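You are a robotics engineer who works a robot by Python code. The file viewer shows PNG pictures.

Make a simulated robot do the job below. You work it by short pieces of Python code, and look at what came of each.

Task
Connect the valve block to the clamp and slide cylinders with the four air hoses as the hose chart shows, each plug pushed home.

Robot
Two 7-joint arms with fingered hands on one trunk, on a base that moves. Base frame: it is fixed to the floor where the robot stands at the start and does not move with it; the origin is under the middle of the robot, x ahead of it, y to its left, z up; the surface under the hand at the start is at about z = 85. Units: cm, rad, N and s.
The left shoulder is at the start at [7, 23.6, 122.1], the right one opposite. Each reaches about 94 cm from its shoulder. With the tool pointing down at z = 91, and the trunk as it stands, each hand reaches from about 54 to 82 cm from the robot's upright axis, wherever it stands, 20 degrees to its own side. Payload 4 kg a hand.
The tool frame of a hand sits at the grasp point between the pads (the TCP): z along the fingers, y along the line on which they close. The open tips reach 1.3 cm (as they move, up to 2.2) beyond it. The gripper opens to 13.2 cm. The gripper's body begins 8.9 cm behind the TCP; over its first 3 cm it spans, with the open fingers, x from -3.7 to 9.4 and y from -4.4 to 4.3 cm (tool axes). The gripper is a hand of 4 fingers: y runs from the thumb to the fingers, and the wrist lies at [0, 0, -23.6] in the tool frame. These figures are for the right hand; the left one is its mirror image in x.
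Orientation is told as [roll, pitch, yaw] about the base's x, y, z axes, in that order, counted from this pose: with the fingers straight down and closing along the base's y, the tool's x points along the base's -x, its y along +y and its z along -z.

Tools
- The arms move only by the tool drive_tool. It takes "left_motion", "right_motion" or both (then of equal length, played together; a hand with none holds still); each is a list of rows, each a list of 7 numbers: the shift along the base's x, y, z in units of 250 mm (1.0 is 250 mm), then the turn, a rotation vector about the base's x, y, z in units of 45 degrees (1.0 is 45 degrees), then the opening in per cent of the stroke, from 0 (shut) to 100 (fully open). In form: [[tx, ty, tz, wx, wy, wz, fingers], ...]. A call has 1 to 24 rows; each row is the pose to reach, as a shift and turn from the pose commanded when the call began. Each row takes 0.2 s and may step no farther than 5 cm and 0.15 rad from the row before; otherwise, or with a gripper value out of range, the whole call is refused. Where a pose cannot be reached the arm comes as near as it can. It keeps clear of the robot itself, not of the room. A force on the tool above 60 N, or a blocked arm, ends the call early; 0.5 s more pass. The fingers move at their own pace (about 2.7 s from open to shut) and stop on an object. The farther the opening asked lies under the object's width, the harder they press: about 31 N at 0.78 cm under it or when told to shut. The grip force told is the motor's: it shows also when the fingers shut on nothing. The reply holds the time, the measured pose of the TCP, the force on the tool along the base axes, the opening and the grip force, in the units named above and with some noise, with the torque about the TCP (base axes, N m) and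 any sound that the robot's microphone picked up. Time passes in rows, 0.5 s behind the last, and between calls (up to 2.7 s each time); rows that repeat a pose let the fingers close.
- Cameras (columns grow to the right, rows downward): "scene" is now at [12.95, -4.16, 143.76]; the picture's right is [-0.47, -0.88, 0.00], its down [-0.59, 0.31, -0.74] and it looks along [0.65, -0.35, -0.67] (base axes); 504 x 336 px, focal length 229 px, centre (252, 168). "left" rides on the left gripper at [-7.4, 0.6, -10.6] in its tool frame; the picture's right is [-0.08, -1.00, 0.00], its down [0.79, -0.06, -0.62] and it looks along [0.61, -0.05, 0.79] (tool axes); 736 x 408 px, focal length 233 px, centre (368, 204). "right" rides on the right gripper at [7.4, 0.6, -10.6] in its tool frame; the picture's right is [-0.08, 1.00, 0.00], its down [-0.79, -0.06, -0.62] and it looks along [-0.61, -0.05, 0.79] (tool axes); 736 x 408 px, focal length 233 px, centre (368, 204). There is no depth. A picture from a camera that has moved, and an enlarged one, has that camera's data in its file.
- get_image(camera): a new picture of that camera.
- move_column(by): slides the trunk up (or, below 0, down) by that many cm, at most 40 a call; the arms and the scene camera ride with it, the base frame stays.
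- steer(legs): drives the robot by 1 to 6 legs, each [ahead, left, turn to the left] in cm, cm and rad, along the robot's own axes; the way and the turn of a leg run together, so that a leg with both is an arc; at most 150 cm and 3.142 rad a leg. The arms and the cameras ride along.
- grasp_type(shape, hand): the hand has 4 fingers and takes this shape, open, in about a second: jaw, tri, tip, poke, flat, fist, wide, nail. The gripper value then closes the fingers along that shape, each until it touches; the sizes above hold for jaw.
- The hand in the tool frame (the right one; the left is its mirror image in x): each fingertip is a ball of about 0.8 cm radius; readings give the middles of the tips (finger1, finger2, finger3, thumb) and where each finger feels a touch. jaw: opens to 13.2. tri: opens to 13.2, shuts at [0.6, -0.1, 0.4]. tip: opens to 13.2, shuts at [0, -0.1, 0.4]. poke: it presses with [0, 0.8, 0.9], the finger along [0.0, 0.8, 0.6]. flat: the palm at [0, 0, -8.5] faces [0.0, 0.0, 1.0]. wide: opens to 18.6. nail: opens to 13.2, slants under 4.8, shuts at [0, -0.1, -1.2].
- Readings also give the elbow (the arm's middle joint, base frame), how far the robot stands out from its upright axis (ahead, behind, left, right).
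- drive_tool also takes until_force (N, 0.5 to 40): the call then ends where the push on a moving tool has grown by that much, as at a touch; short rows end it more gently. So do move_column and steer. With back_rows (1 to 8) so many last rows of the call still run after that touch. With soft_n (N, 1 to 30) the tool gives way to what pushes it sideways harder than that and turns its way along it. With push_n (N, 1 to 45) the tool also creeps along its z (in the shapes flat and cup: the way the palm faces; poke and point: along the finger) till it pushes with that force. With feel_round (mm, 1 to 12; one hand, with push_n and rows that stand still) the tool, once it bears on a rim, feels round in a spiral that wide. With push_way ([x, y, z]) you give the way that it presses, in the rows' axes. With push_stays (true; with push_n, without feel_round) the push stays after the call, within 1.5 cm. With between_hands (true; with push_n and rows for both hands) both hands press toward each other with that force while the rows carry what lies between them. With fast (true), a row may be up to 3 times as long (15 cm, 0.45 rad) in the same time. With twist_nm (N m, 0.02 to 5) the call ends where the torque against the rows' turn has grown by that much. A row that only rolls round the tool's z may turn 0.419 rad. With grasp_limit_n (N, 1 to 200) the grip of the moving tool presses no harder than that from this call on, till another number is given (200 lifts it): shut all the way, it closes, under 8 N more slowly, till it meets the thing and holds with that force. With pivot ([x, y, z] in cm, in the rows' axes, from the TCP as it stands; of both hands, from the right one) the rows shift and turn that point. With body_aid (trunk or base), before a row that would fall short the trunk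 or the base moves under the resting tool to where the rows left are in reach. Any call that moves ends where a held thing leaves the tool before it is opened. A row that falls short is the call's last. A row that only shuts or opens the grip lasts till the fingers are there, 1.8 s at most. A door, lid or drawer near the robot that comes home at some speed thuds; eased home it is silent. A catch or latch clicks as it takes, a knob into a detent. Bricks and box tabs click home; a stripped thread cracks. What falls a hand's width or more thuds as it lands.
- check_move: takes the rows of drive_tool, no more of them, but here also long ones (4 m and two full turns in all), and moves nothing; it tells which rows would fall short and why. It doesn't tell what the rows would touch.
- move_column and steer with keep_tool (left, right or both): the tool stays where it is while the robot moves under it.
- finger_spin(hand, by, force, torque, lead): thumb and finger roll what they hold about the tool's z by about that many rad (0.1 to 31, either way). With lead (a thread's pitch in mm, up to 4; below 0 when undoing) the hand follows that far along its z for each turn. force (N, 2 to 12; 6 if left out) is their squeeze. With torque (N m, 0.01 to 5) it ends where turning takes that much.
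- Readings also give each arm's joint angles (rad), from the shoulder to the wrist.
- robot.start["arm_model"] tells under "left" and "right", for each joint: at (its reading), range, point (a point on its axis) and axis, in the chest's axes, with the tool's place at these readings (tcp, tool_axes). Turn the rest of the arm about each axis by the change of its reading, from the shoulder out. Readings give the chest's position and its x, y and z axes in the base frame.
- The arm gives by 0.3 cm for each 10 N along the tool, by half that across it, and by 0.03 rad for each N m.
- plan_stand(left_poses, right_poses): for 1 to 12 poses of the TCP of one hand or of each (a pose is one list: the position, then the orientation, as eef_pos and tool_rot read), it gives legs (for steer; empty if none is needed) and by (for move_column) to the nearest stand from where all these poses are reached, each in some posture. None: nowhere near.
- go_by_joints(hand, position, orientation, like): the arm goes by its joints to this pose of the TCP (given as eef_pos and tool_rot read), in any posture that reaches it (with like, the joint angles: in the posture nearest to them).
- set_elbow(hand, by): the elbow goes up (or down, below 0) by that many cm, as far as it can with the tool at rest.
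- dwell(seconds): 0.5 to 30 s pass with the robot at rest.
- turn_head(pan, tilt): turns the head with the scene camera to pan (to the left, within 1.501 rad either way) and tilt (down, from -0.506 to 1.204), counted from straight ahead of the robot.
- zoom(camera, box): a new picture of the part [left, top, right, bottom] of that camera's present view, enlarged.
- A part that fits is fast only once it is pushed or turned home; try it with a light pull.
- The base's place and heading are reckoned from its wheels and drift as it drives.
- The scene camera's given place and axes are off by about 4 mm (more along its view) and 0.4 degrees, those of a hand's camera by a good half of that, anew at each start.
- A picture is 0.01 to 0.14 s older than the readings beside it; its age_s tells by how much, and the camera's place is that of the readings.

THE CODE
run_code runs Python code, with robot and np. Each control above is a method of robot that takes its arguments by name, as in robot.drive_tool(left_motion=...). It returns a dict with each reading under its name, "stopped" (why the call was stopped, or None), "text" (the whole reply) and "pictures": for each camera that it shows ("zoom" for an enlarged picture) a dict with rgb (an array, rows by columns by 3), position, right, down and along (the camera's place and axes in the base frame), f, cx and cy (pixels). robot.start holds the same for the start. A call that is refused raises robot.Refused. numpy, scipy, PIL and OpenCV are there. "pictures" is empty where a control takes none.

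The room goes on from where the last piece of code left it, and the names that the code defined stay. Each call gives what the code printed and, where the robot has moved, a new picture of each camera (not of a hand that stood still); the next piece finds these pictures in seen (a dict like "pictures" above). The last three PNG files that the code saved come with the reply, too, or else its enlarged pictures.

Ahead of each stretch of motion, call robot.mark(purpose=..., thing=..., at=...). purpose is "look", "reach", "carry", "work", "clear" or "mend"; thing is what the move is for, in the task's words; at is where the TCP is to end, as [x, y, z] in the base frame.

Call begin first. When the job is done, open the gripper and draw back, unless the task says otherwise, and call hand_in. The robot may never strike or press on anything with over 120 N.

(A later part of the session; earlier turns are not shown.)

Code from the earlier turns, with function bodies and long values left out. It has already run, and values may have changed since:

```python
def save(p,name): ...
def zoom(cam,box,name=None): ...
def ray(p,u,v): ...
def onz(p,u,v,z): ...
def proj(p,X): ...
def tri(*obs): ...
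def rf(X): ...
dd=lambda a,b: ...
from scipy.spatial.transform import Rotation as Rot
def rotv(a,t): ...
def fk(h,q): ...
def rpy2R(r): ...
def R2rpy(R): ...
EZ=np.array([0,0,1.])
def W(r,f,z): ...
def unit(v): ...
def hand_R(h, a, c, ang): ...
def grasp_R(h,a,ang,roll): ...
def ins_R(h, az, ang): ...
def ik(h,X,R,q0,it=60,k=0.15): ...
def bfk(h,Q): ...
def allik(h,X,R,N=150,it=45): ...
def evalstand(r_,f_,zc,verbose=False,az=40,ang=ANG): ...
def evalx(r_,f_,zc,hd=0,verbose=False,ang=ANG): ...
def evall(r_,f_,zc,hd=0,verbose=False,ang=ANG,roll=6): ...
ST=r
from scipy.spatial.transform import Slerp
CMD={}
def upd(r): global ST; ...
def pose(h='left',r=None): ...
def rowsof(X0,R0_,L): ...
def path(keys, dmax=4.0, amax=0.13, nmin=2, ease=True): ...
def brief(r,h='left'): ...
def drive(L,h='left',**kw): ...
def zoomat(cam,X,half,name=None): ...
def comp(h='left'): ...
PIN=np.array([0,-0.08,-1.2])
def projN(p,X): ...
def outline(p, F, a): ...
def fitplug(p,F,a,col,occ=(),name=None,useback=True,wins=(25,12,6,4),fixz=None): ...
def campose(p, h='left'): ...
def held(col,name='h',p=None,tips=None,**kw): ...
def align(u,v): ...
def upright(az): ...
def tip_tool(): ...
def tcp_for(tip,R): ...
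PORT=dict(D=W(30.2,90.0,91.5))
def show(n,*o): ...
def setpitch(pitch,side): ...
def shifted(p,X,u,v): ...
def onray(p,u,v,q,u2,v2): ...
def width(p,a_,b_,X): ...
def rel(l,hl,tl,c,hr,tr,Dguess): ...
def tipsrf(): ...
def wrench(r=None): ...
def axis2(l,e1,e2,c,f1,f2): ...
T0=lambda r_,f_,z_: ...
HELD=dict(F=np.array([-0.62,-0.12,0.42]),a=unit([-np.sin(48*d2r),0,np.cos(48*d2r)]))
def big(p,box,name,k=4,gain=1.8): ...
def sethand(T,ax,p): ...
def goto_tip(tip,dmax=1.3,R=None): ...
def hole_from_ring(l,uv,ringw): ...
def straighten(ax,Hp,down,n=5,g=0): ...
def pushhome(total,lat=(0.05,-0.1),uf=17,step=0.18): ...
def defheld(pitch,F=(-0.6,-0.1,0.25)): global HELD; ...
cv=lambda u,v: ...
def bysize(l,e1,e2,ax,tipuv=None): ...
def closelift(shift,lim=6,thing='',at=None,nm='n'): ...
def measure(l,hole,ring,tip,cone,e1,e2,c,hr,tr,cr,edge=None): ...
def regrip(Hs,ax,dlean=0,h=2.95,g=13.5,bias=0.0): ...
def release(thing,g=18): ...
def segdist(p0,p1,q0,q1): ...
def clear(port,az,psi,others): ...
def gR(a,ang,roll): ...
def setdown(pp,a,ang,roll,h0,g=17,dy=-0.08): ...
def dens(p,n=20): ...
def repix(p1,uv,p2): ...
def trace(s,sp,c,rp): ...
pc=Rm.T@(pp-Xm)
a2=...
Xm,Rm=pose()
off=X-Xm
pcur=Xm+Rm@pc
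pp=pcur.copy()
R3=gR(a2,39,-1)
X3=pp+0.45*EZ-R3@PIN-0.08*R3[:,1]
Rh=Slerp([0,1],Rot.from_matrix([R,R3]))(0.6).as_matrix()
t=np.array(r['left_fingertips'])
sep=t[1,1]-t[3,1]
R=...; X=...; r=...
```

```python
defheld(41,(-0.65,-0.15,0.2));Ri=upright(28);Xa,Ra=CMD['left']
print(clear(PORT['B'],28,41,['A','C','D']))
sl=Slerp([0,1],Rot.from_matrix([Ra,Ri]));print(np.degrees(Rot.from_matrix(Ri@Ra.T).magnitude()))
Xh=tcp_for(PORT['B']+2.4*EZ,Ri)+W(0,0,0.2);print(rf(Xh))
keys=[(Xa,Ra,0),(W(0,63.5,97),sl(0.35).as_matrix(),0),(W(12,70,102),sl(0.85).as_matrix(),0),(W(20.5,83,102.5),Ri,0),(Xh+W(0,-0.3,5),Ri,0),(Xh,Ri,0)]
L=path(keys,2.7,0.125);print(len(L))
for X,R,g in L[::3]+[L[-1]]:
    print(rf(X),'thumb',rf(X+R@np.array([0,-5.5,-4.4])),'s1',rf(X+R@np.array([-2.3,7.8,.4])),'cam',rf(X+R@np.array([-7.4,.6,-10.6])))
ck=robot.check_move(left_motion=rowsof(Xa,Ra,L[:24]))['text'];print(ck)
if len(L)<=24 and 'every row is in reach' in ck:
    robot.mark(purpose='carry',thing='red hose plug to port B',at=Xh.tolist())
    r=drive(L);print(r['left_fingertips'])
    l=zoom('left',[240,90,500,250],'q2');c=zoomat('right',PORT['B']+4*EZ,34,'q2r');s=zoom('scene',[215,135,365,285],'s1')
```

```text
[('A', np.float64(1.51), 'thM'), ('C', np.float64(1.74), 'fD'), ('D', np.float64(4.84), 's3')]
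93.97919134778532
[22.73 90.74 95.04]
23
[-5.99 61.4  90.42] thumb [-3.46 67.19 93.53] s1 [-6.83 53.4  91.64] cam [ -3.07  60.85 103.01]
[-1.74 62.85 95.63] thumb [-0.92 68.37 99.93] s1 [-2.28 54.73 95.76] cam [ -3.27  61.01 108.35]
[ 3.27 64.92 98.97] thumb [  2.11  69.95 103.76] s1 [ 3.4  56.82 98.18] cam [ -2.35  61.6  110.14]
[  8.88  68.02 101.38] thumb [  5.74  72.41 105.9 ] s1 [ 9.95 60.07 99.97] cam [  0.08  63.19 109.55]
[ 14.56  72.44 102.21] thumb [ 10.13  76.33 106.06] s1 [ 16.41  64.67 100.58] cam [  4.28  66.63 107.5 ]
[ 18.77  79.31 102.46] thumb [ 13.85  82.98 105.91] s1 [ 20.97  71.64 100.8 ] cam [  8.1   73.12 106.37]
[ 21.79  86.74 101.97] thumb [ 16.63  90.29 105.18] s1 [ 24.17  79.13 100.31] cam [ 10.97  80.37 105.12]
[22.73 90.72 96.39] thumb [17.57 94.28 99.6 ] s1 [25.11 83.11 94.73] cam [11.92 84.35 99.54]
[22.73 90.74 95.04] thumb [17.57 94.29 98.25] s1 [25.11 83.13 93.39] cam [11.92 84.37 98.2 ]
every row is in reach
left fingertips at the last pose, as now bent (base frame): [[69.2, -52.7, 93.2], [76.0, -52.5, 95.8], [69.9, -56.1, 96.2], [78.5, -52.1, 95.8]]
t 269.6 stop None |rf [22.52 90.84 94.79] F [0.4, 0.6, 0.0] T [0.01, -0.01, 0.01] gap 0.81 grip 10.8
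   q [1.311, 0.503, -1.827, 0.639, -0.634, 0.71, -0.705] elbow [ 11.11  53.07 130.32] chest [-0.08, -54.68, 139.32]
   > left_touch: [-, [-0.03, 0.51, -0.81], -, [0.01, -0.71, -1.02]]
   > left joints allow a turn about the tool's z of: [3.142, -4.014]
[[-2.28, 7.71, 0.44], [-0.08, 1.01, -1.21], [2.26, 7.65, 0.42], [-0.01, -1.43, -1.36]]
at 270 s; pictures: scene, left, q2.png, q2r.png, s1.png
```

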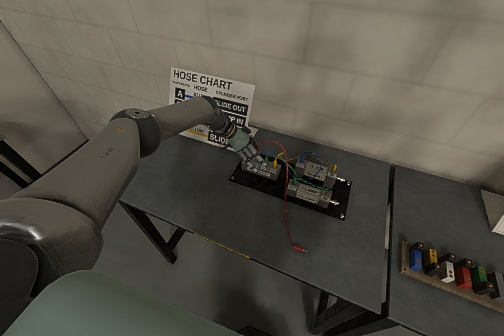

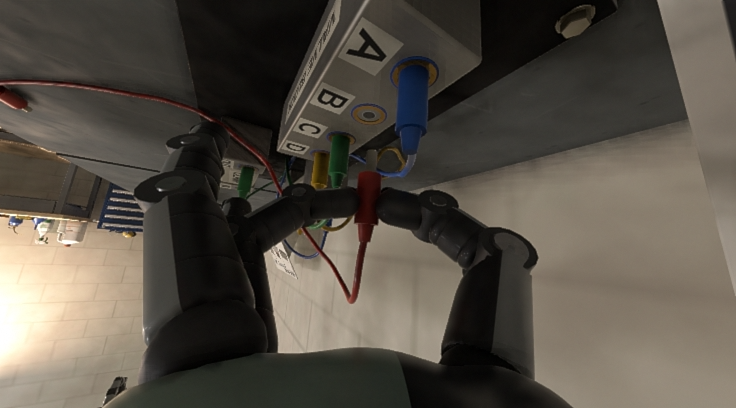

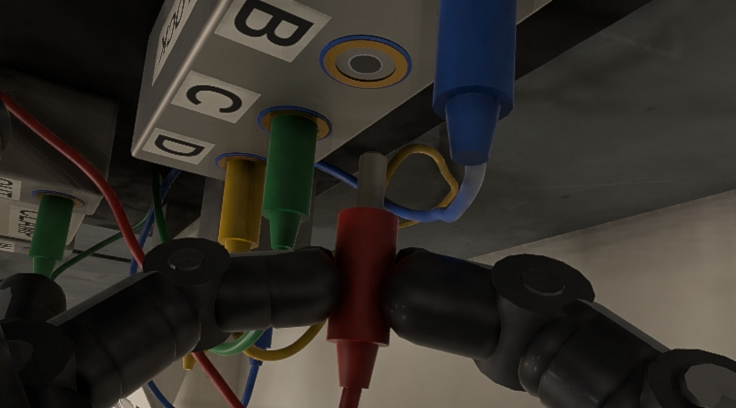

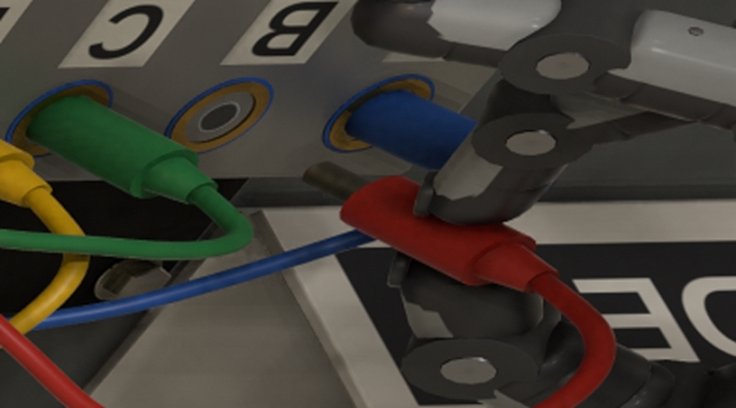

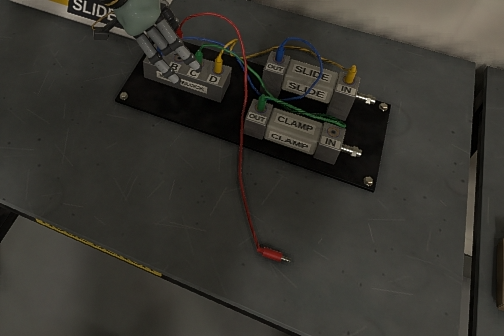

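```python
Hs,T,ax=measure(l,(365.5,64),((320,60),(412,64)),(373,157),(353,387),(338,212),(397,216),c,(219,116),(317,174),(542,279))
print(rf(comp()))
```

```text
up axis rfz [-0.002, -0.017, 1.0] tilt 0.9629073725631134
pitch 40.5 side -2.0
hole [22.51 90.61 90.32]
by size [-0.08  0.33  2.19]
by right [-0.26  0.22  2.29] [-0.57 -3.86]
[ 0.21 -0.11  0.25]
at 270 s; pictures: none, as the robot has not moved
```

```python
sethand(T,ax,l)
r=drive(goto_tip(Hs+0.45*EZ+W(-0.04,0.03,0),1.0))
p=robot.get_image(camera='left')['pictures']['left'];u,v=proj(p,Hs);print(u,v)
l=zoom('left',[u-100,v-16,u+100,v+108],'q2');c=zoomat('right',PORT['B']+3*EZ,30,'q2r')
```

```text
t 270.8 stop None |rf [22.78 90.95 93.09] F [0.2, -0.4, -0.4] T [0.03, 0.0, -0.04] gap 0.81 grip 11.1
   q [1.283, 0.435, -1.873, 0.524, -0.611, 0.775, -0.696] elbow [ 13.34  53.93 128.93] chest [-0.11, -54.64, 139.32]
   > left_touch: [-, [-0.01, 0.54, -0.8], -, [0.06, -0.69, -0.99]]
   > left joints allow a turn about the tool's z of: [3.142, -3.84]
369.78978745352157 141.398923880493
at 271 s; pictures: scene, left, q2.png, q2r.png
```

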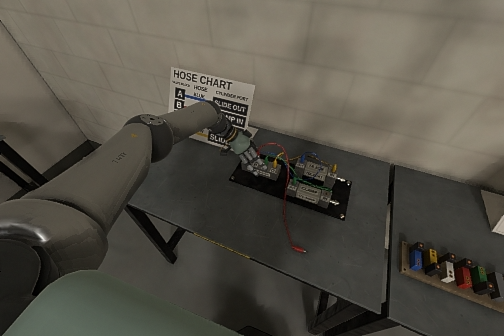

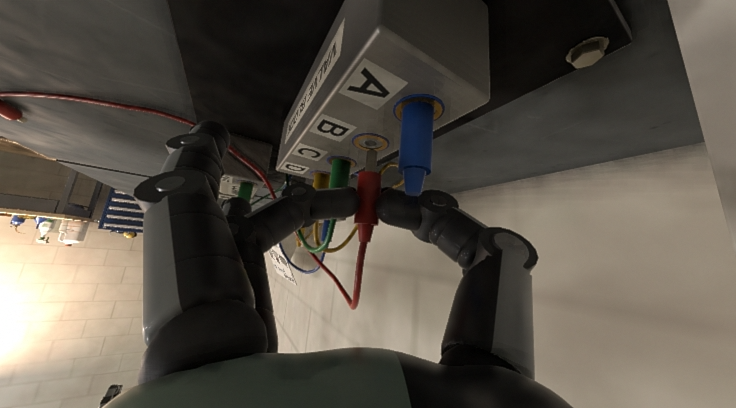

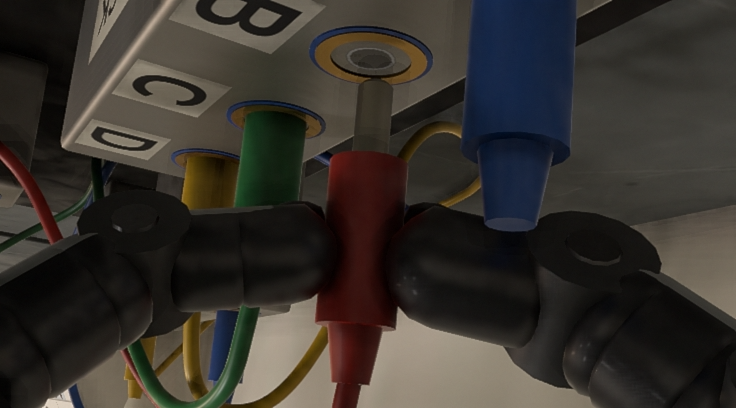

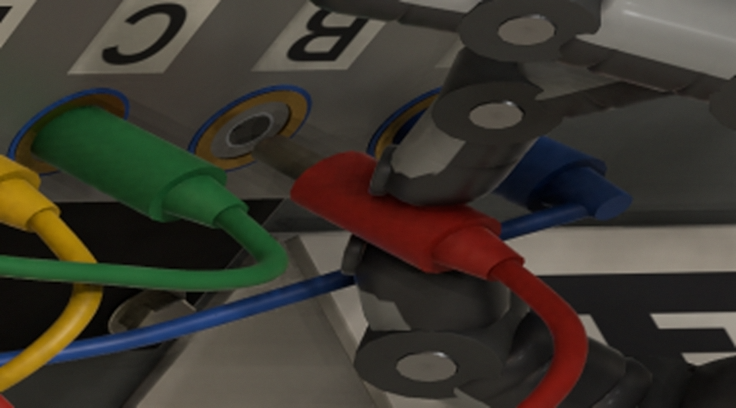

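```python
Hs,T,ax=measure(l,(370.5,58),((309,53),(433,59)),(375.5,85),(350,382),(330,156),(407,160),c,(250,129),(270,150),(509,266))
print(rf(comp()))
```

```text
up axis rfz [-0.005, -0.0, 1.0] tilt 0.26429080403152905
pitch 40.1 side -2.0
hole [22.43 90.63 90.44]
by size [0.13 0.22 0.37]
by right [-0.04  0.12  0.47] [-0.81 -5.57]
[ 0.15 -0.27  0.17]
at 271 s; pictures: none, as the robot has not moved
```

```python
X,R=CMD['left'];sh=W(-0.03,-0.14,0)
robot.mark(purpose='work',thing='red hose plug into port B',at=(pose()[0]+sh-2.0*EZ).tolist())
L=[(X+sh-0.1*EZ,R,0)]+[(X+sh-dz*EZ,R,0) for dz in (0.3,0.5,0.7,0.9,1.1,1.2)]
r=drive(L,until_force=5,grasp_limit_n=28);wrench();print(r['left_fingertips'])
p=robot.get_image(camera='left')['pictures']['left'];u,v=proj(p,Hs)
l=zoom('left',[u-100,v-20,u+100,v+104],'q2');c=zoomat('right',PORT['B']+3*EZ,30,'q2r')
```

```text
t 273.3 stop stopped in row 7 (left hand): the force on the tool changed by as much as was asked; the commanded pose now lies on the row's line, as far along as the tool got |rf [22.77 90.86 92.16] F [-0.6, -0.3, -0.5] T [-0.02, 0.01, 0.02] gap 0.55 grip 25.5
   q [1.264, 0.412, -1.887, 0.48, -0.59, 0.798, -0.691] elbow [ 13.94  53.98 128.56] chest [-0.08, -54.67, 139.32]
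   > left_touch: [-, [-0.09, 0.6, -0.6], -, [-0.13, -0.67, -0.67]]
   > left joints allow a turn about the tool's z of: [3.142, -3.84]
   > stopped in row 7 (left hand): the force on the tool changed by as much as was asked; the commanded pose now lies on the row's line, as far along as the tool got
   F rfz [ 0.49 -0.46 -0.5 ] T at pinch [-0.01 -0.02  0.02] pinch [22.03 90.6  93.05]
[[-2.28, 7.71, 0.44], [-0.01, 1.1, -1.1], [2.26, 7.65, 0.42], [-0.01, -1.28, -1.26]]
at 273 s; pictures: scene, left, q2.png, q2r.png
```

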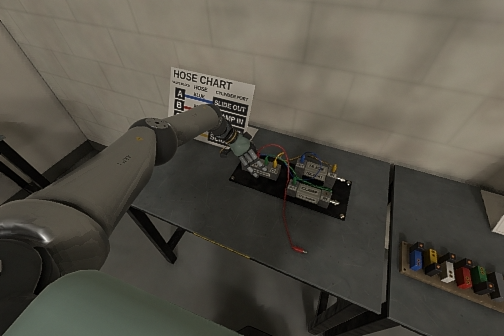

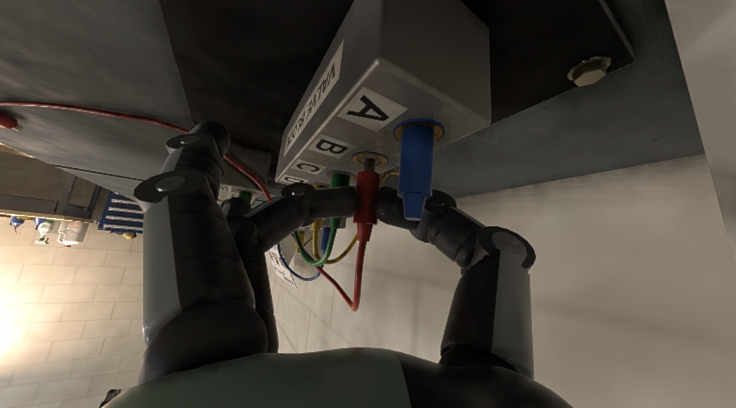

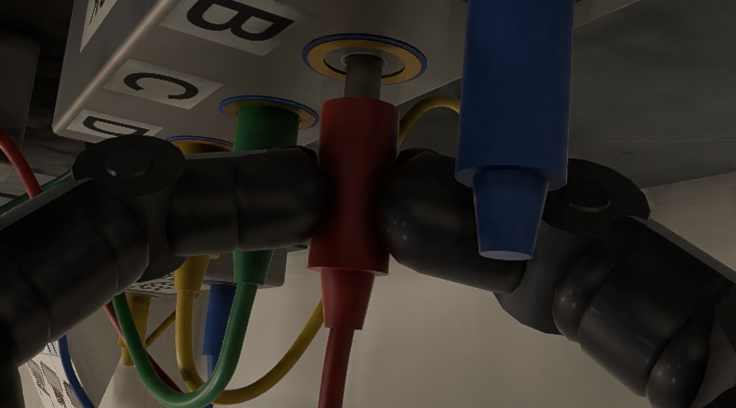

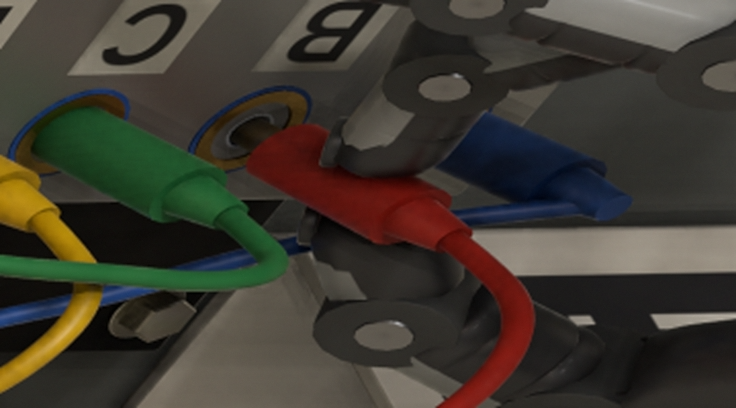

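```python
ax=axis2(l,(364.5,60),(343,329),c,(250,129),(456,235))
if np.degrees(np.arccos(ax[2]))<3:
    r=pushhome(2.0,lat=(0.03,-0.08),uf=16)
    p=robot.get_image(camera='left')['pictures']['left'];u,v=proj(p,Hs)
    l=zoom('left',[u-100,v-24,u+100,v+100],'q2');c=zoomat('right',PORT['B']+3*EZ,30,'q2r')
```

```text
up axis rfz [0.011, 0.018, 1.0] tilt 1.2102028181611668
t 276.0 stop stopped in row 11 (left hand): the force on the tool changed by as much as was asked; the commanded pose now lies on the row's line, as far along as the tool got |rf [22.7  90.8  91.21] F [-0.2, 1.1, 2.8] T [0.02, 0.01, -0.02] gap 0.58 grip 28.5
   q [1.244, 0.389, -1.904, 0.435, -0.559, 0.82, -0.684] elbow [ 14.96  54.24 127.75] chest [-0.13, -54.64, 139.31]
   > left_touch: [-, [-0.16, 0.64, -0.57], -, [-0.11, -0.75, -0.62]]
   > left joints allow a turn about the tool's z of: [3.142, -3.665]
   > heard: snap
   > stopped in row 11 (left hand): the force on the tool changed by as much as was asked; the commanded pose now lies on the row's line, as far along as the tool got
   F rfz [-0.96 -0.57  2.8 ] T at pinch [-0.01  0.   -0.02] pinch [21.96 90.54 92.1 ]
[-0.07 -0.06 -0.95] [array([25.15, 83.3 , 89.64]), array([22.57, 89.52, 92.07]), array([28.16, 84.99, 92.68]), array([21.34, 91.56, 92.12])]
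at 276 s; pictures: scene, left, q2.png, q2r.png
```

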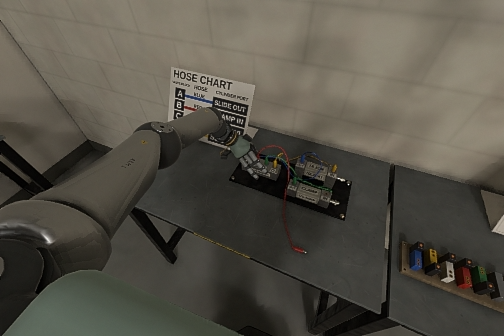

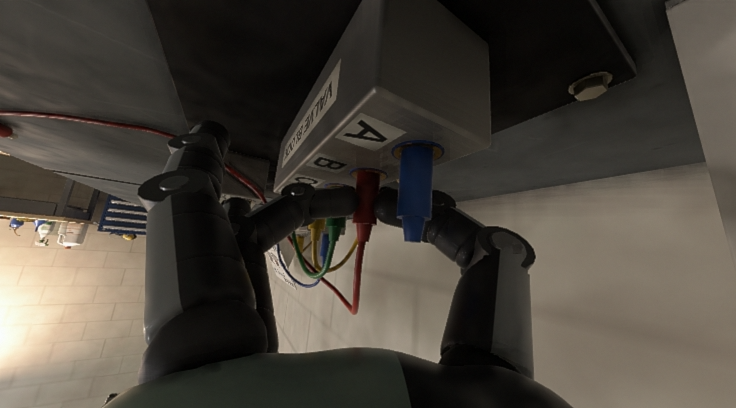

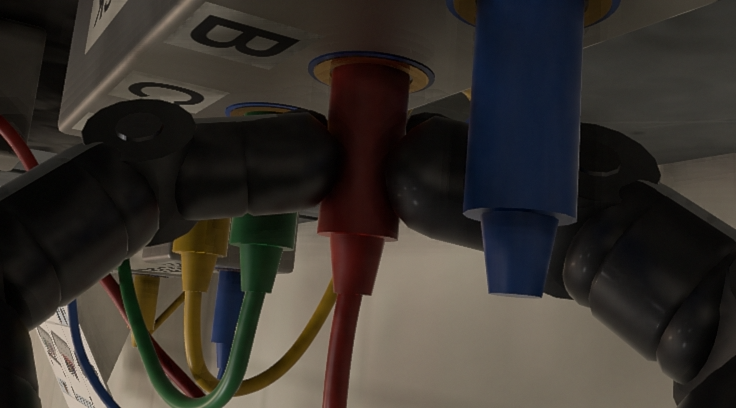

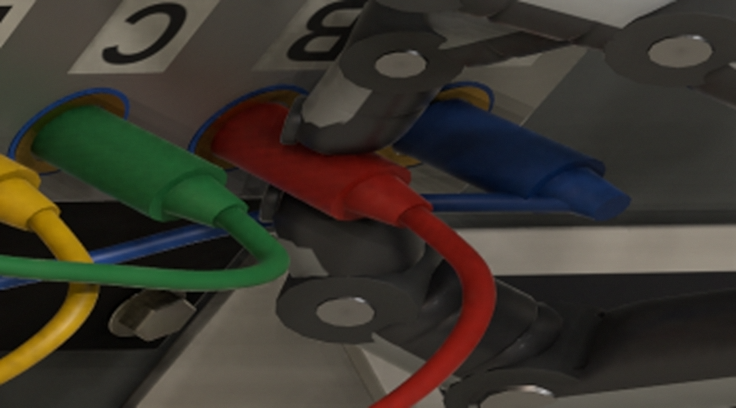

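```python
X,R=CMD['left'];Xm,_=pose();z=R[:,2];g=17
robot.mark(purpose='clear',thing='red hose plug in port B',at=(Xm-4*z+4.5*EZ).tolist())
r=drive([(Xm+0.05*EZ,R,0),(Xm+0.1*EZ,R,g),(Xm-0.6*z+1.0*EZ,R,g),(Xm-2.0*z+2.7*EZ,R,g),(Xm-4*z+4.5*EZ,R,g)])
s=zoom('scene',[215,135,365,285],'s1');c=zoomat('right',W(42,78,88),170,'q2r')
```

```text
t 278.1 stop None |rf [20.48 89.48 98.82] F [0.1, 0.3, 0.0] T [-0.01, -0.02, 0.01] gap 2.4 grip 0.1
   q [1.381, 0.63, -1.791, 0.815, -0.724, 0.66, -0.716] elbow [  6.87  51.81 133.02] chest [-0.06, -54.69, 139.32]
   > left joints allow a turn about the tool's z of: [2.967, -4.363]
at 278 s; pictures: scene, left, s1.png, q2r.png
```

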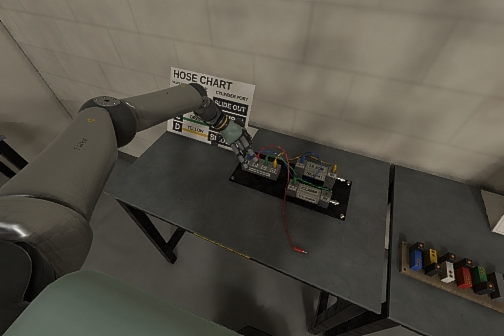

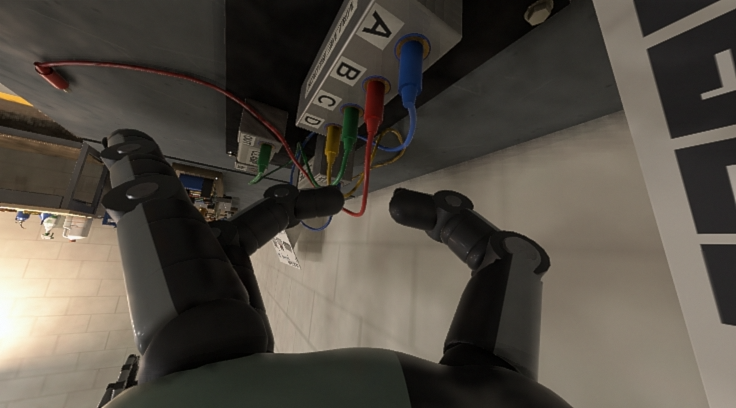

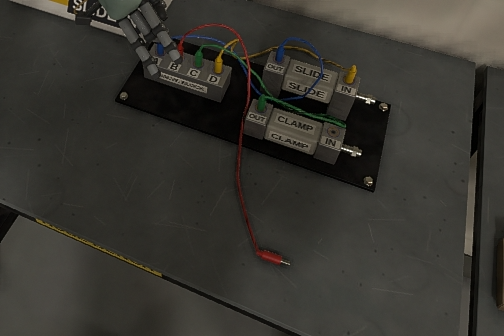

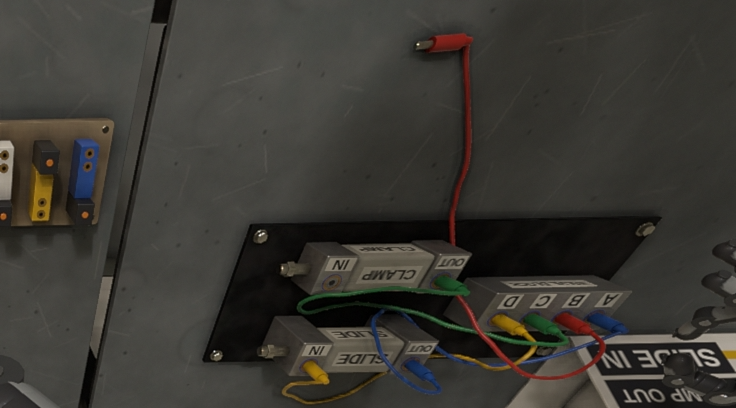

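```python
s1=s;c1=c
g0=onz(c,447,43,85.6);print(rf(g0),rf(onz(s,272,258,85.6)))
s2=zoomat('scene',onz(s,272,258,85.6),42,'s2');c2=zoomat('right',PORT['CI']+W(-2,2,1),55,'c2');s3=zoomat('scene',PORT['CI']+W(-2,2,1),36,'s3')
print([rf(onz(c1,*k,85.6)) for k in ((416,46),(469,39))],[rf(onz(c1,*k,85.2)) for k in ((467,60),(469,130),(461,180))])
trace(s1,[(183,40),(192,29),(218,24),(238,38),(247,70),(247,110),(240,150),(238,190),(247,230),(257,250)],c1,[(603,345),(585,370),(545,379),(505,360),(478,325),(462,298),(452,235),(455,200),(468,150),(467,60)])
```

```text
[48.47 63.77 85.6 ] [49.58 64.14 85.6 ]
[array([51.31, 63.99, 85.6 ]), array([46.56, 63.47, 85.6 ])] [array([45.35, 65.15, 85.2 ]), array([41.23, 71.27, 85.2 ]), array([38.95, 76.23, 85.2 ])]
(603, 345) [239.  41.] [ 34.77  86.22 104.17] 0.01
(585, 370) [212.  25.] [ 28.48  91.59 100.41] 0.01
(545, 379) [214.  25.] [27.99 94.61 97.73] 0.0
(505, 360) [184.  39.] [20.76 98.64 87.51] 0.05
(478, 325) [247.  72.] [36.19 89.43 94.38] 0.02
(462, 298) [247.  92.] [37.2  87.36 91.8 ] 0.01
(452, 235) [243. 134.] [38.9  81.48 87.95] 0.09
(455, 200) [240. 156.] [39.69 77.99 86.66] 0.06
(468, 150) [238. 186.] [41.23 72.91 86.32] 0.13
(467, 60) [252. 241.] [46.2  65.11 86.21] 0.06
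at 278 s; pictures: s2.png, c2.png, s3.png
```

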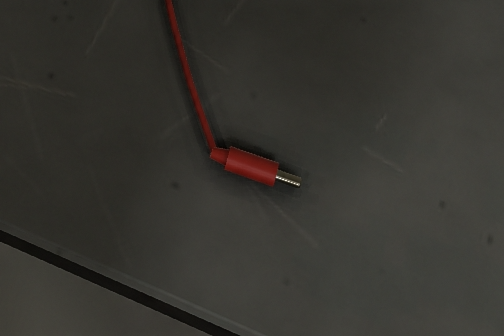

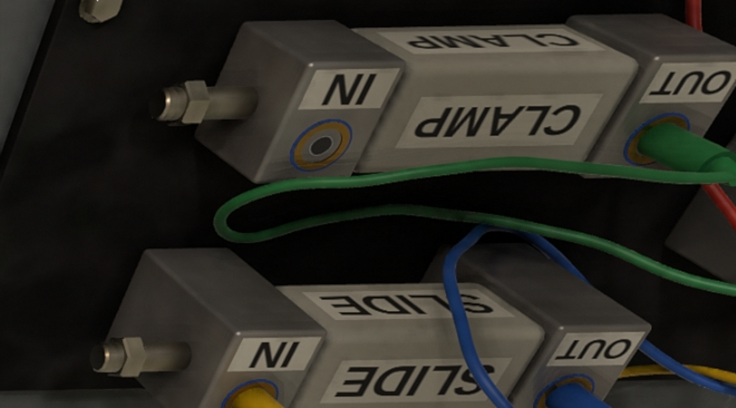

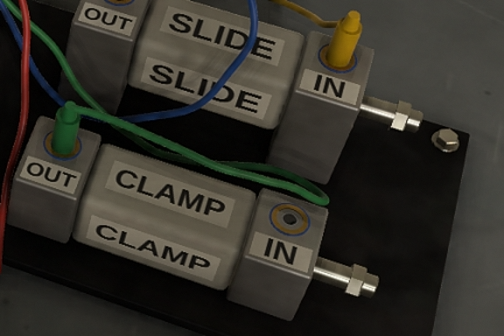

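```python
print(rf(unit(onz(s2,301,182,85.6)-onz(s2,213,154,85.6))))
a=unit(W(0.993,0.12,0));pp=W(48.7,63.85,85.6)
Rg=gR(a,41,7);Xa,Ra=CMD['left']
Xpre=pp-Rg@PIN-3.0*Rg[:,2]+2.5*EZ
print('rot',np.degrees(Rot.from_matrix(Rg@Ra.T).magnitude()),rf(Rot.from_matrix(Rg@Ra.T).as_rotvec()))
sl=Slerp([0,1],Rot.from_matrix([Ra,Rg]))
keys=[(Xa,Ra,17),(W(22,82,102.5),sl(0.14).as_matrix(),17),(W(35,70,100),sl(0.62).as_matrix(),17),(Xpre,Rg,17)]
L=path(keys,3.5,0.14);print(len(L))
for X,R,g in L[::3]+[L[-1]]:
    print(rf(X),'thumb',rf(X+R@np.array([0,-5.5,-4.4])),'s1',rf(X+R@np.array([-2.3,10.2,-1.2])),'s3',rf(X+R@np.array([2.3,10.2,-1.2])),'cam',rf(X+R@np.array([-7.4,.6,-10.6])),'wr',rf(X+R@np.array([0,0,-23.6])))
ck=robot.check_move(left_motion=rowsof(Xa,Ra,L[:24]))['text'];print(ck)
lowest=min((X+R@np.array(t))[2] for X,R,g in L[:-3] for t in ([2.3,10.2,-1.2],[-2.3,10.2,-1.2]))
if len(L)<=24 and 'every row is in reach' in ck and lowest>92:
    robot.mark(purpose='reach',thing='red hose, free plug',at=(pp-Rg@PIN).tolist())
    r=drive(L)
    l=zoomat('left',pp,110,'n1');c=zoomat('right',pp,60,'n1r')
```

```text
[0.99 0.1  0.  ]
rot 158.46609456214256 [-1.86 -0.69  1.93]
21
[20.58 88.16 99.61] thumb [ 15.17  91.6  102.53] s1 [23.72 78.12 99.85] s3 [ 26.61  80.15 102.81] cam [ 10.08  81.38 102.98] wr [  6.84  81.47 117.6 ]
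[ 22.56  80.69 102.48] thumb [ 16.08  83.01 103.97] s1 [ 28.21  72.44 105.76] s3 [ 30.    75.91 108.19] cam [ 13.89  72.22 107.  ] wr [  8.73  75.07 120.76]
[ 26.06  76.13 102.07] thumb [ 19.05  76.72 102.44] s1 [ 33.19  71.04 107.91] s3 [ 33.63  75.39 109.35] cam [ 19.43  66.92 108.29] wr [ 11.82  71.55 120.32]
[ 30.54  72.87 101.19] thumb [ 23.65  71.43 100.95] s1 [ 37.88  71.79 108.66] s3 [ 36.94  76.29 108.82] cam [ 25.81  64.02 109.36] wr [ 15.63  69.1  119.09]
[35.13 69.91 99.96] thumb [28.98 66.48 99.72] s1 [ 41.36  73.   107.85] s3 [ 39.24  76.9  106.66] cam [ 31.84  62.46 110.02] wr [ 19.41  66.61 117.25]
[39.75 67.05 97.06] thumb [34.84 62.02 97.44] s1 [ 43.76  73.77 104.11] s3 [ 40.86  76.42 101.72] cam [ 37.2   61.8  108.61] wr [ 23.22  63.79 113.58]
[44.76 64.66 92.12] thumb [41.37 58.67 93.62] s1 [45.79 73.83 97.18] s3 [42.65 74.8  93.97] cam [ 42.11  62.03 104.51] wr [ 27.55  61.   107.85]
[47.36 63.62 89.28] thumb [44.76 57.46 91.48] s1 [46.78 73.44 93.03] s3 [43.73 73.5  89.58] cam [ 44.35  62.32 101.8 ] wr [ 29.9   59.61 104.65]
every row is in reach
left fingertips at the last pose, as now bent (base frame): [[52.2, -69.6, 93.0], [44.7, -66.4, 90.2], [53.4, -66.8, 89.5], [40.9, -65.3, 89.8]]
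t 282.8 stop None |rf [47.79 63.26 89.34] F [0.0, 0.6, 0.3] T [0.0, -0.02, 0.04] gap 2.4 grip 0.3
   q [0.648, 0.75, -1.269, 1.749, -0.606, -0.065, 2.08] elbow [  4.68  39.56 117.91] chest [-0.26, -54.79, 139.3]
   > left joints allow a turn about the tool's z of: [5.585, -1.047]
at 283 s; pictures: scene, left, n1.png, n1r.png
```

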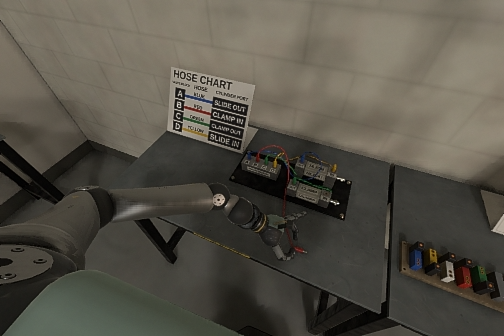

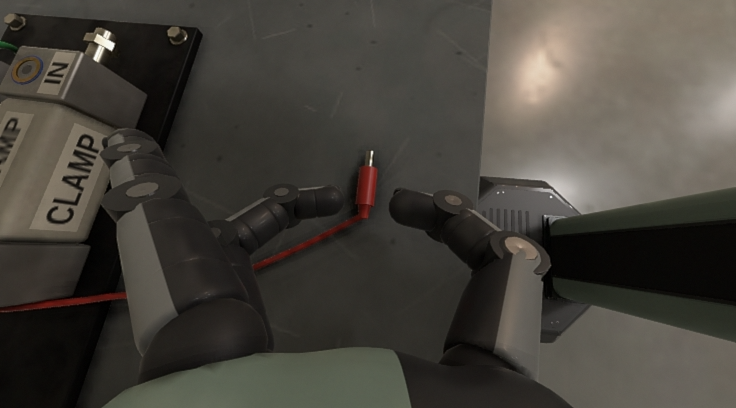

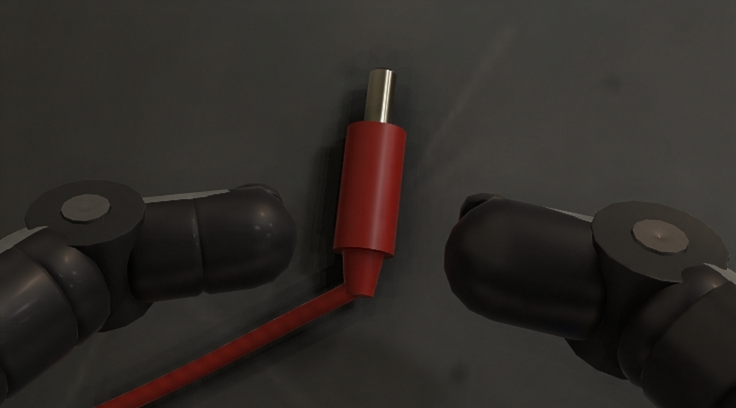

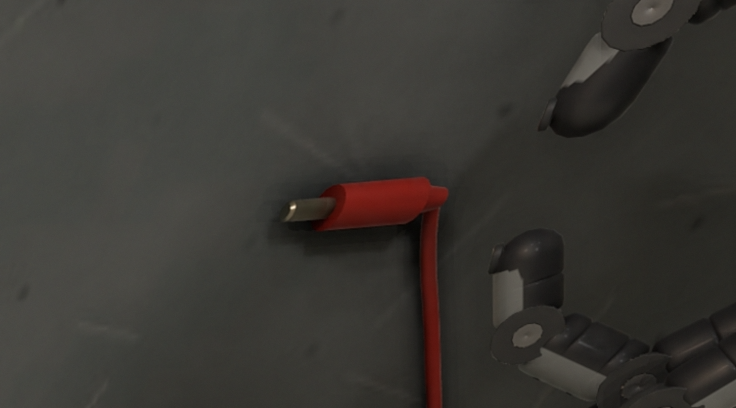

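```python
tp=onz(l,382.5,72,85.6);fr_=onz(l,377,128,85.6);bk=onz(l,364.5,252,85.6);cn=onz(l,360,294,85.6)
print(rf(tp),rf(fr_),rf(bk),rf(cn),np.linalg.norm(tp-cn),np.linalg.norm(fr_-bk),np.linalg.norm(onz(l,347,126,85.6)-onz(l,406,131,85.6)))
a=unit(tp-cn);print(rf(a));pp=fr_-1.6*a;print(rf(pp))
Rg=gR(a,41,7);Xg=pp+0.55*EZ-Rg@PIN
for t in ST['left_fingertips']: print(rf(Xg+Rg@np.array(t)))
p=seen['left'];print([rf(onz(p,*k,85.3)) for k in ((330,231),(260,264),(120,296))])
print(rf(comp()))
```

```text
[51.71 64.05 85.6 ] [50.41 63.95 85.6 ] [47.66 63.74 85.6 ] [46.76 63.68 85.6 ] 4.964519254761472 2.7615700926377427 1.295472642908068
[1.   0.08 0.  ]
[48.81 63.83 85.6 ]
[49.56 73.88 89.19]
[48.74 65.85 86.34]
[46.61 74.18 85.82]
[48.86 61.76 86.  ]
[array([45.47, 65.9 , 85.3 ]), array([42.37, 70.35, 85.3 ]), array([38.44, 79.89, 85.3 ])]
[-0.43  0.37 -0.06]
at 283 s; pictures: none, as the robot has not moved
```

```python
robot.mark(purpose='reach',thing='red hose, free plug',at=(pp-Rg@PIN).tolist())
r=setdown(pp,a,41,7,0.55)
l=zoomat('left',pp,85,'n2')
```

```text
t 285.0 stop None |rf [49.49 64.18 85.51] F [-0.2, -0.3, -0.3] T [0.05, 0.0, 0.0] gap 2.4 grip 0.0
   q [0.649, 0.648, -1.299, 1.583, -0.602, -0.01, 1.988] elbow [  7.68  41.1  116.21] chest [-0.26, -54.78, 139.3]
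   > left_touch: [-, -, -, [0.5, -2.25, -0.45]]
   > left joints allow a turn about the tool's z of: [5.585, -1.571]
t 286.0 stop None |rf [49.49 64.15 85.48] F [-1.8, 1.0, 6.1] T [0.03, 0.1, -0.03] gap 2.34 grip 0.0
   q [0.649, 0.646, -1.299, 1.578, -0.604, -0.003, 1.988] elbow [  7.68  41.1  116.21] chest [-0.26, -54.79, 139.29]
   > left_touch: [-, -, -, [0.56, -2.38, -0.35]]
   > left joints allow a turn about the tool's z of: [5.585, -1.571]
[array([49.33, 73.96, 89.29]), array([48.53, 65.93, 86.44]), array([46.38, 74.25, 85.91]), array([48.64, 61.84, 86.1 ])] [-0.22  0.16  0.11]
at 286 s; pictures: scene, left, n2.png
```

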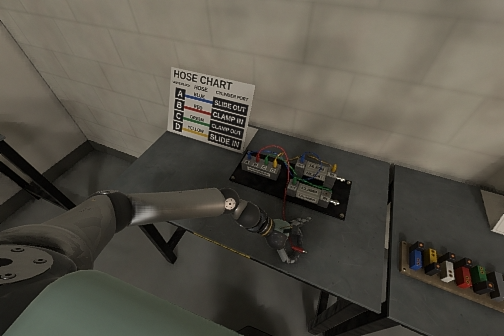

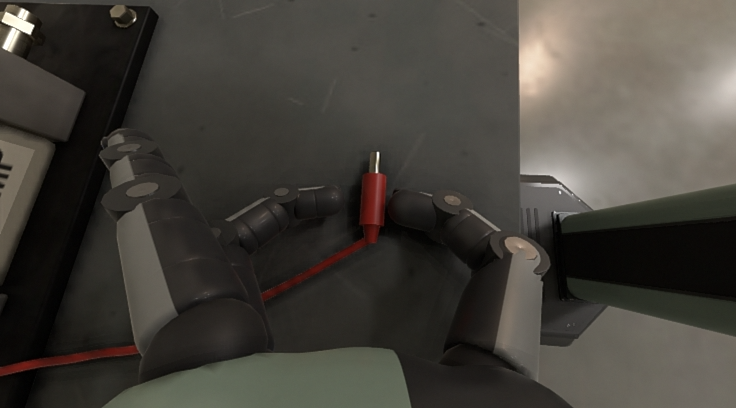

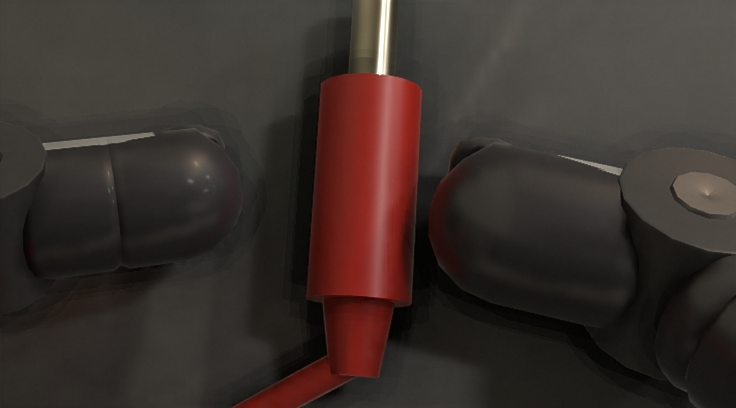

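```python
X,R=CMD['left'];R2=gR(a,41,6.1);Q=R2@gR(a,41,7).T
th_=X+R@np.array([0,-2.1,-1.3]);CMD_=(th_+Q@(X-th_)+W(0.15,-0.08,0),Q@R)
X,R=CMD_
r=drive([(X,R,12),(X,R,0),(X,R,0)],grasp_limit_n=7,push_n=4,push_way=[0,0,-1]);print(r['left_fingertips'],tipsrf())
zoomat('left',pp,85,'n3')
t=np.array(r['left_fingertips']);sep=t[1,1]-t[3,1];print(sep)
if sep>2.15:
    X,R=CMD['left']
    robot.mark(purpose='carry',thing='red hose plug to CLAMP IN',at=(PORT['CI']+4*EZ).tolist())
    r=drive([(X+dz*EZ,R,0) for dz in (0.6,1.4,2.6,4.2)]);print(r['left_fingertips'])
    X,R=pose();zoomat('left',X+R@PIN,85,'n4');c=zoomat('right',pp+3*EZ,60,'n2r')
```

```text
t 287.6 stop None |rf [49.46 64.45 85.58] F [2.7, 0.9, 5.2] T [-0.02, -0.56, 0.09] gap 0.89 grip 7.0
   q [0.649, 0.648, -1.295, 1.581, -0.602, -0.01, 1.988] elbow [  7.68  41.1  116.21] chest [-0.22, -54.78, 139.29]
   > left_touch: [-, [0.22, 0.53, -0.64], [2.74, 9.6, -0.41], [0.32, -0.69, -0.56]]
   > left joints allow a turn about the tool's z of: [5.585, -1.571]
[[-2.35, 8.68, -0.06], [-0.01, 1.04, -1.18], [2.28, 9.72, -0.72], [0.0, -1.42, -1.28]] [array([50.27, 72.92, 88.49]), array([48.51, 65.31, 86.49]), array([46.64, 74.05, 85.58]), array([48.62, 62.86, 86.23])]
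2.46
t 288.8 stop None |rf [49.47 64.15 89.51] F [-0.4, -0.8, -0.2] T [0.0, 0.01, -0.02] gap 0.89 grip 2.8
   q [0.679, 0.689, -1.253, 1.693, -0.675, -0.044, 2.08] elbow [  6.09  41.35 117.55] chest [-0.21, -54.81, 139.29]
   > left_touch: [-, [0.18, 0.47, -0.54], -, [0.36, -0.68, -0.73]]
   > left joints allow a turn about the tool's z of: [5.585, -1.047]
[[-2.27, 9.16, -0.4], [-0.01, 1.04, -1.18], [2.31, 9.06, -0.22], [0.0, -1.42, -1.28]]
at 289 s; pictures: scene, left, n3.png, n4.png, n2r.png
```

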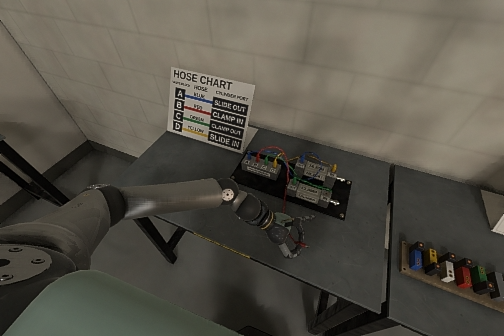

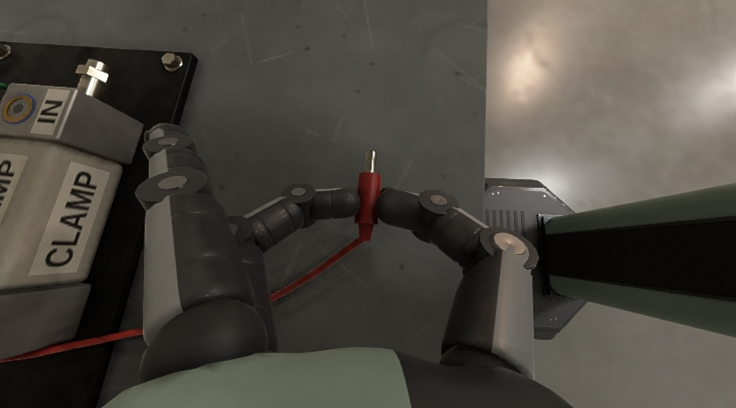

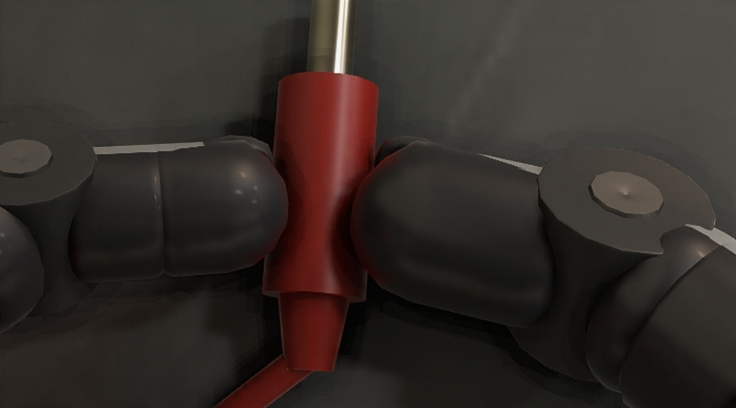

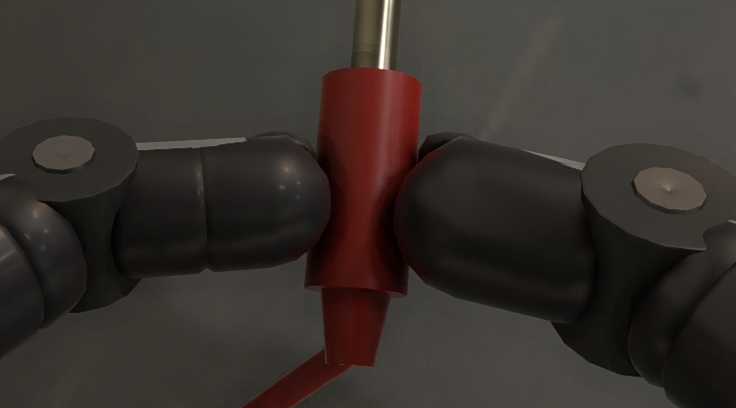

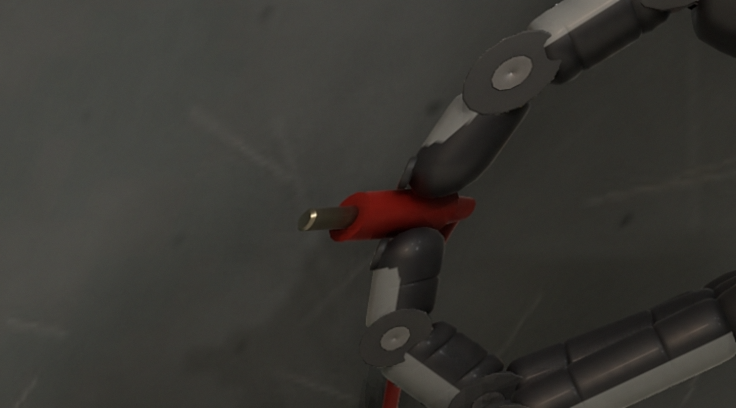

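```python
defheld(45);Ri=upright(48);Xa,Ra=CMD['left']
sl=Slerp([0,1],Rot.from_matrix([Ra,Ri]));print(np.degrees(Rot.from_matrix(Ri@Ra.T).magnitude()),rf(Rot.from_matrix(Ri@Ra.T).as_rotvec()))
keys=[(Xa,Ra,0),(W(47.5,66,96),sl(0.28).as_matrix(),0),(W(44.5,72,106),sl(0.66).as_matrix(),0),(W(42,82,115),sl(0.93).as_matrix(),0),(W(44,94,116),Ri,0)]
L=path(keys,3.1,0.137);print(len(L))
for X,R,g in L[::3]+[L[-1]]:
    print(rf(X),'thumb',rf(X+R@np.array([0,-5.5,-4.4])),'s1',rf(X+R@np.array([-2.3,8.8,-.2])),'cone',rf(R@-HELD['a']))
ck=robot.check_move(left_motion=rowsof(Xa,Ra,L[:24]))['text'];print(ck)
if len(L)<=24 and 'every row is in reach' in ck:
    robot.mark(purpose='carry',thing='red hose plug to CLAMP IN',at=tcp_for(PORT['CI']+2.5*EZ,Ri).tolist())
    r=drive(L);print(r['left_fingertips'])
    X,R=pose();l=zoomat('left',X+R@PIN,110,'n4')
    s=zoom('scene',[235,95,365,225],'s1');c=zoomat('right',W(40,90,100),130,'q2r')
```

```text
144.8966558638864 [ 1.69  0.95 -1.62]
23
[49.29 64.49 90.32] thumb [46.24 58.45 92.28] s1 [50.38 72.89 93.65] cone [-1.   -0.01 -0.04]
[48.16 65.22 93.71] thumb [43.85 59.74 94.68] s1 [51.82 71.9  98.7 ] cone [-0.96  0.23  0.13]
[47.12 66.57 97.41] thumb [41.64 62.16 97.79] s1 [ 52.95  70.6  103.12] cone [-0.85  0.4   0.35]
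[ 45.91  68.72 101.37] thumb [ 39.54  65.75 101.65] s1 [ 53.2   69.58 106.75] cone [-0.66  0.47  0.58]
[ 44.58  71.78 105.72] thumb [ 37.71  70.38 106.4 ] s1 [ 52.38  69.44 109.77] cone [-0.45  0.43  0.79]
[ 43.11  76.78 111.69] thumb [ 36.24  76.84 113.22] s1 [ 50.41  71.69 113.62] cone [-0.23  0.29  0.93]
[ 41.87  83.86 115.3 ] thumb [ 35.39  84.94 117.84] s1 [ 47.94  77.09 114.98] cone [-0.06  0.09  0.99]
[ 43.61  92.56 115.99] thumb [ 37.36  93.94 118.93] s1 [ 49.08  85.39 114.8 ] cone [-0.01  0.01  1.  ]
[ 44.  94. 116.] thumb [ 37.79  95.41 119.  ] s1 [ 49.38  86.78 114.69] cone [ 0. -0.  1.]
every row is in reach
left fingertips at the last pose, as now bent (base frame): [[63.2, -76.9, 114.6], [70.9, -74.0, 116.6], [65.1, -79.8, 117.7], [73.1, -72.7, 116.6]]
t 294.0 stop None |rf [ 44.15  93.69 115.9 ] F [-0.6, -0.1, 0.6] T [-0.01, -0.04, 0.0] gap 0.83 grip 2.9
   q [1.482, 0.485, -1.45, 1.339, -0.838, -0.105, -0.009] elbow [ 11.58  54.72 136.65] chest [-0.08, -54.79, 139.35]
   > left_touch: [-, [0.23, 0.52, -0.59], -, [0.31, -0.65, -0.62]]
   > left joints allow a turn about the tool's z of: [3.665, -4.189]
[[-2.31, 9.09, -0.26], [-0.01, 1.04, -1.18], [2.31, 9.06, -0.22], [0.0, -1.42, -1.28]]
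at 294 s; pictures: scene, left, n4.png, s1.png, q2r.png
```

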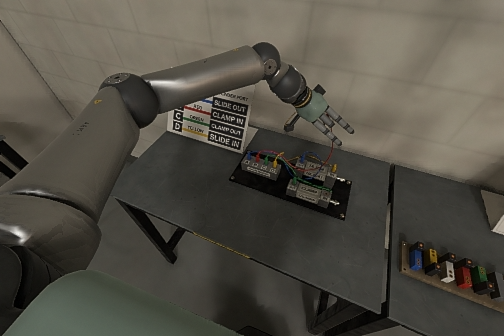

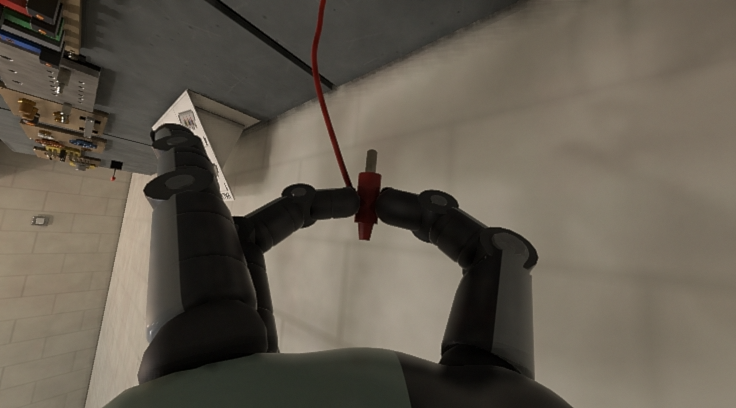

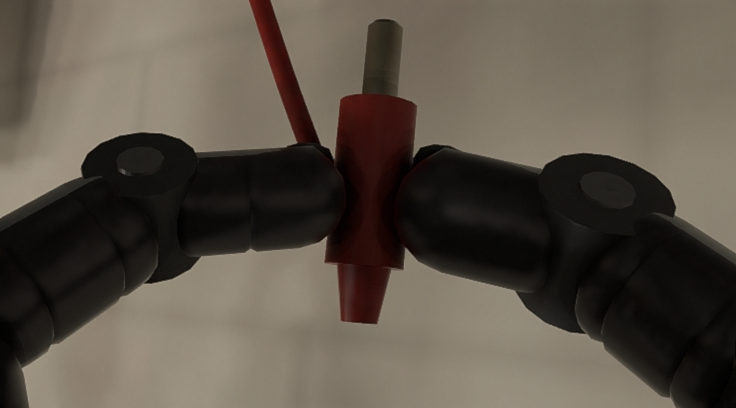

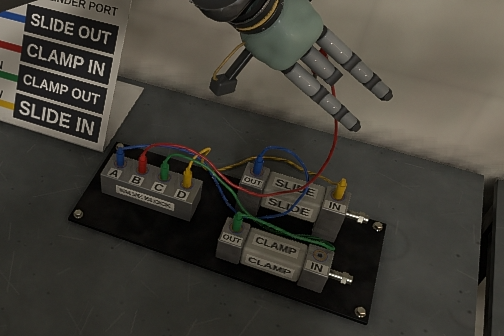

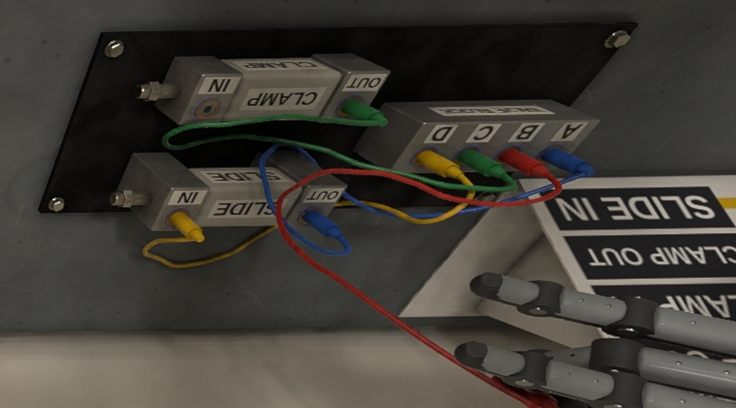

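```python
Xa,Ra=CMD['left'];Xh=tcp_for(PORT['CI']+W(0.1,0.1,2.3),Ri)+W(0,0.2,0.2);print(rf(Xh))
keys=[(Xa,Ra,0),(W(49,97.5,108.5),Ri,0),(W(52,94.5,103.5),Ri,0),(Xh+W(0,1.5,6),Ri,0),(Xh+2.5*EZ,Ri,0),(Xh,Ri,0)]
L=path(keys,2.0,0.1);print(len(L))
r=drive(L);print(r['left_fingertips'])
l=zoom('left',[250,98,496,249],'q2');c=zoomat('right',PORT['CI']+4*EZ,38,'q2r');s=zoom('scene',[245,120,365,240],'s1')
```

```text
[52.28 86.34 95.  ]
17
t 298.1 stop None |rf [52.67 85.97 94.59] F [0.5, -0.3, -0.9] T [-0.02, 0.02, -0.04] gap 0.83 grip 2.9
   q [1.155, 0.368, -1.644, 1.361, -0.428, -0.342, -0.112] elbow [ 15.45  53.42 125.42] chest [-0.25, -54.76, 139.3]
   > left_touch: [-, [0.35, 0.53, -0.5], -, [0.28, -0.67, -0.51]]
   > left joints allow a turn about the tool's z of: [3.491, -4.189]
[[-2.31, 9.09, -0.26], [-0.01, 1.04, -1.18], [2.31, 9.06, -0.22], [0.0, -1.42, -1.28]]
at 298 s; pictures: scene, left, q2.png, q2r.png, s1.png
```

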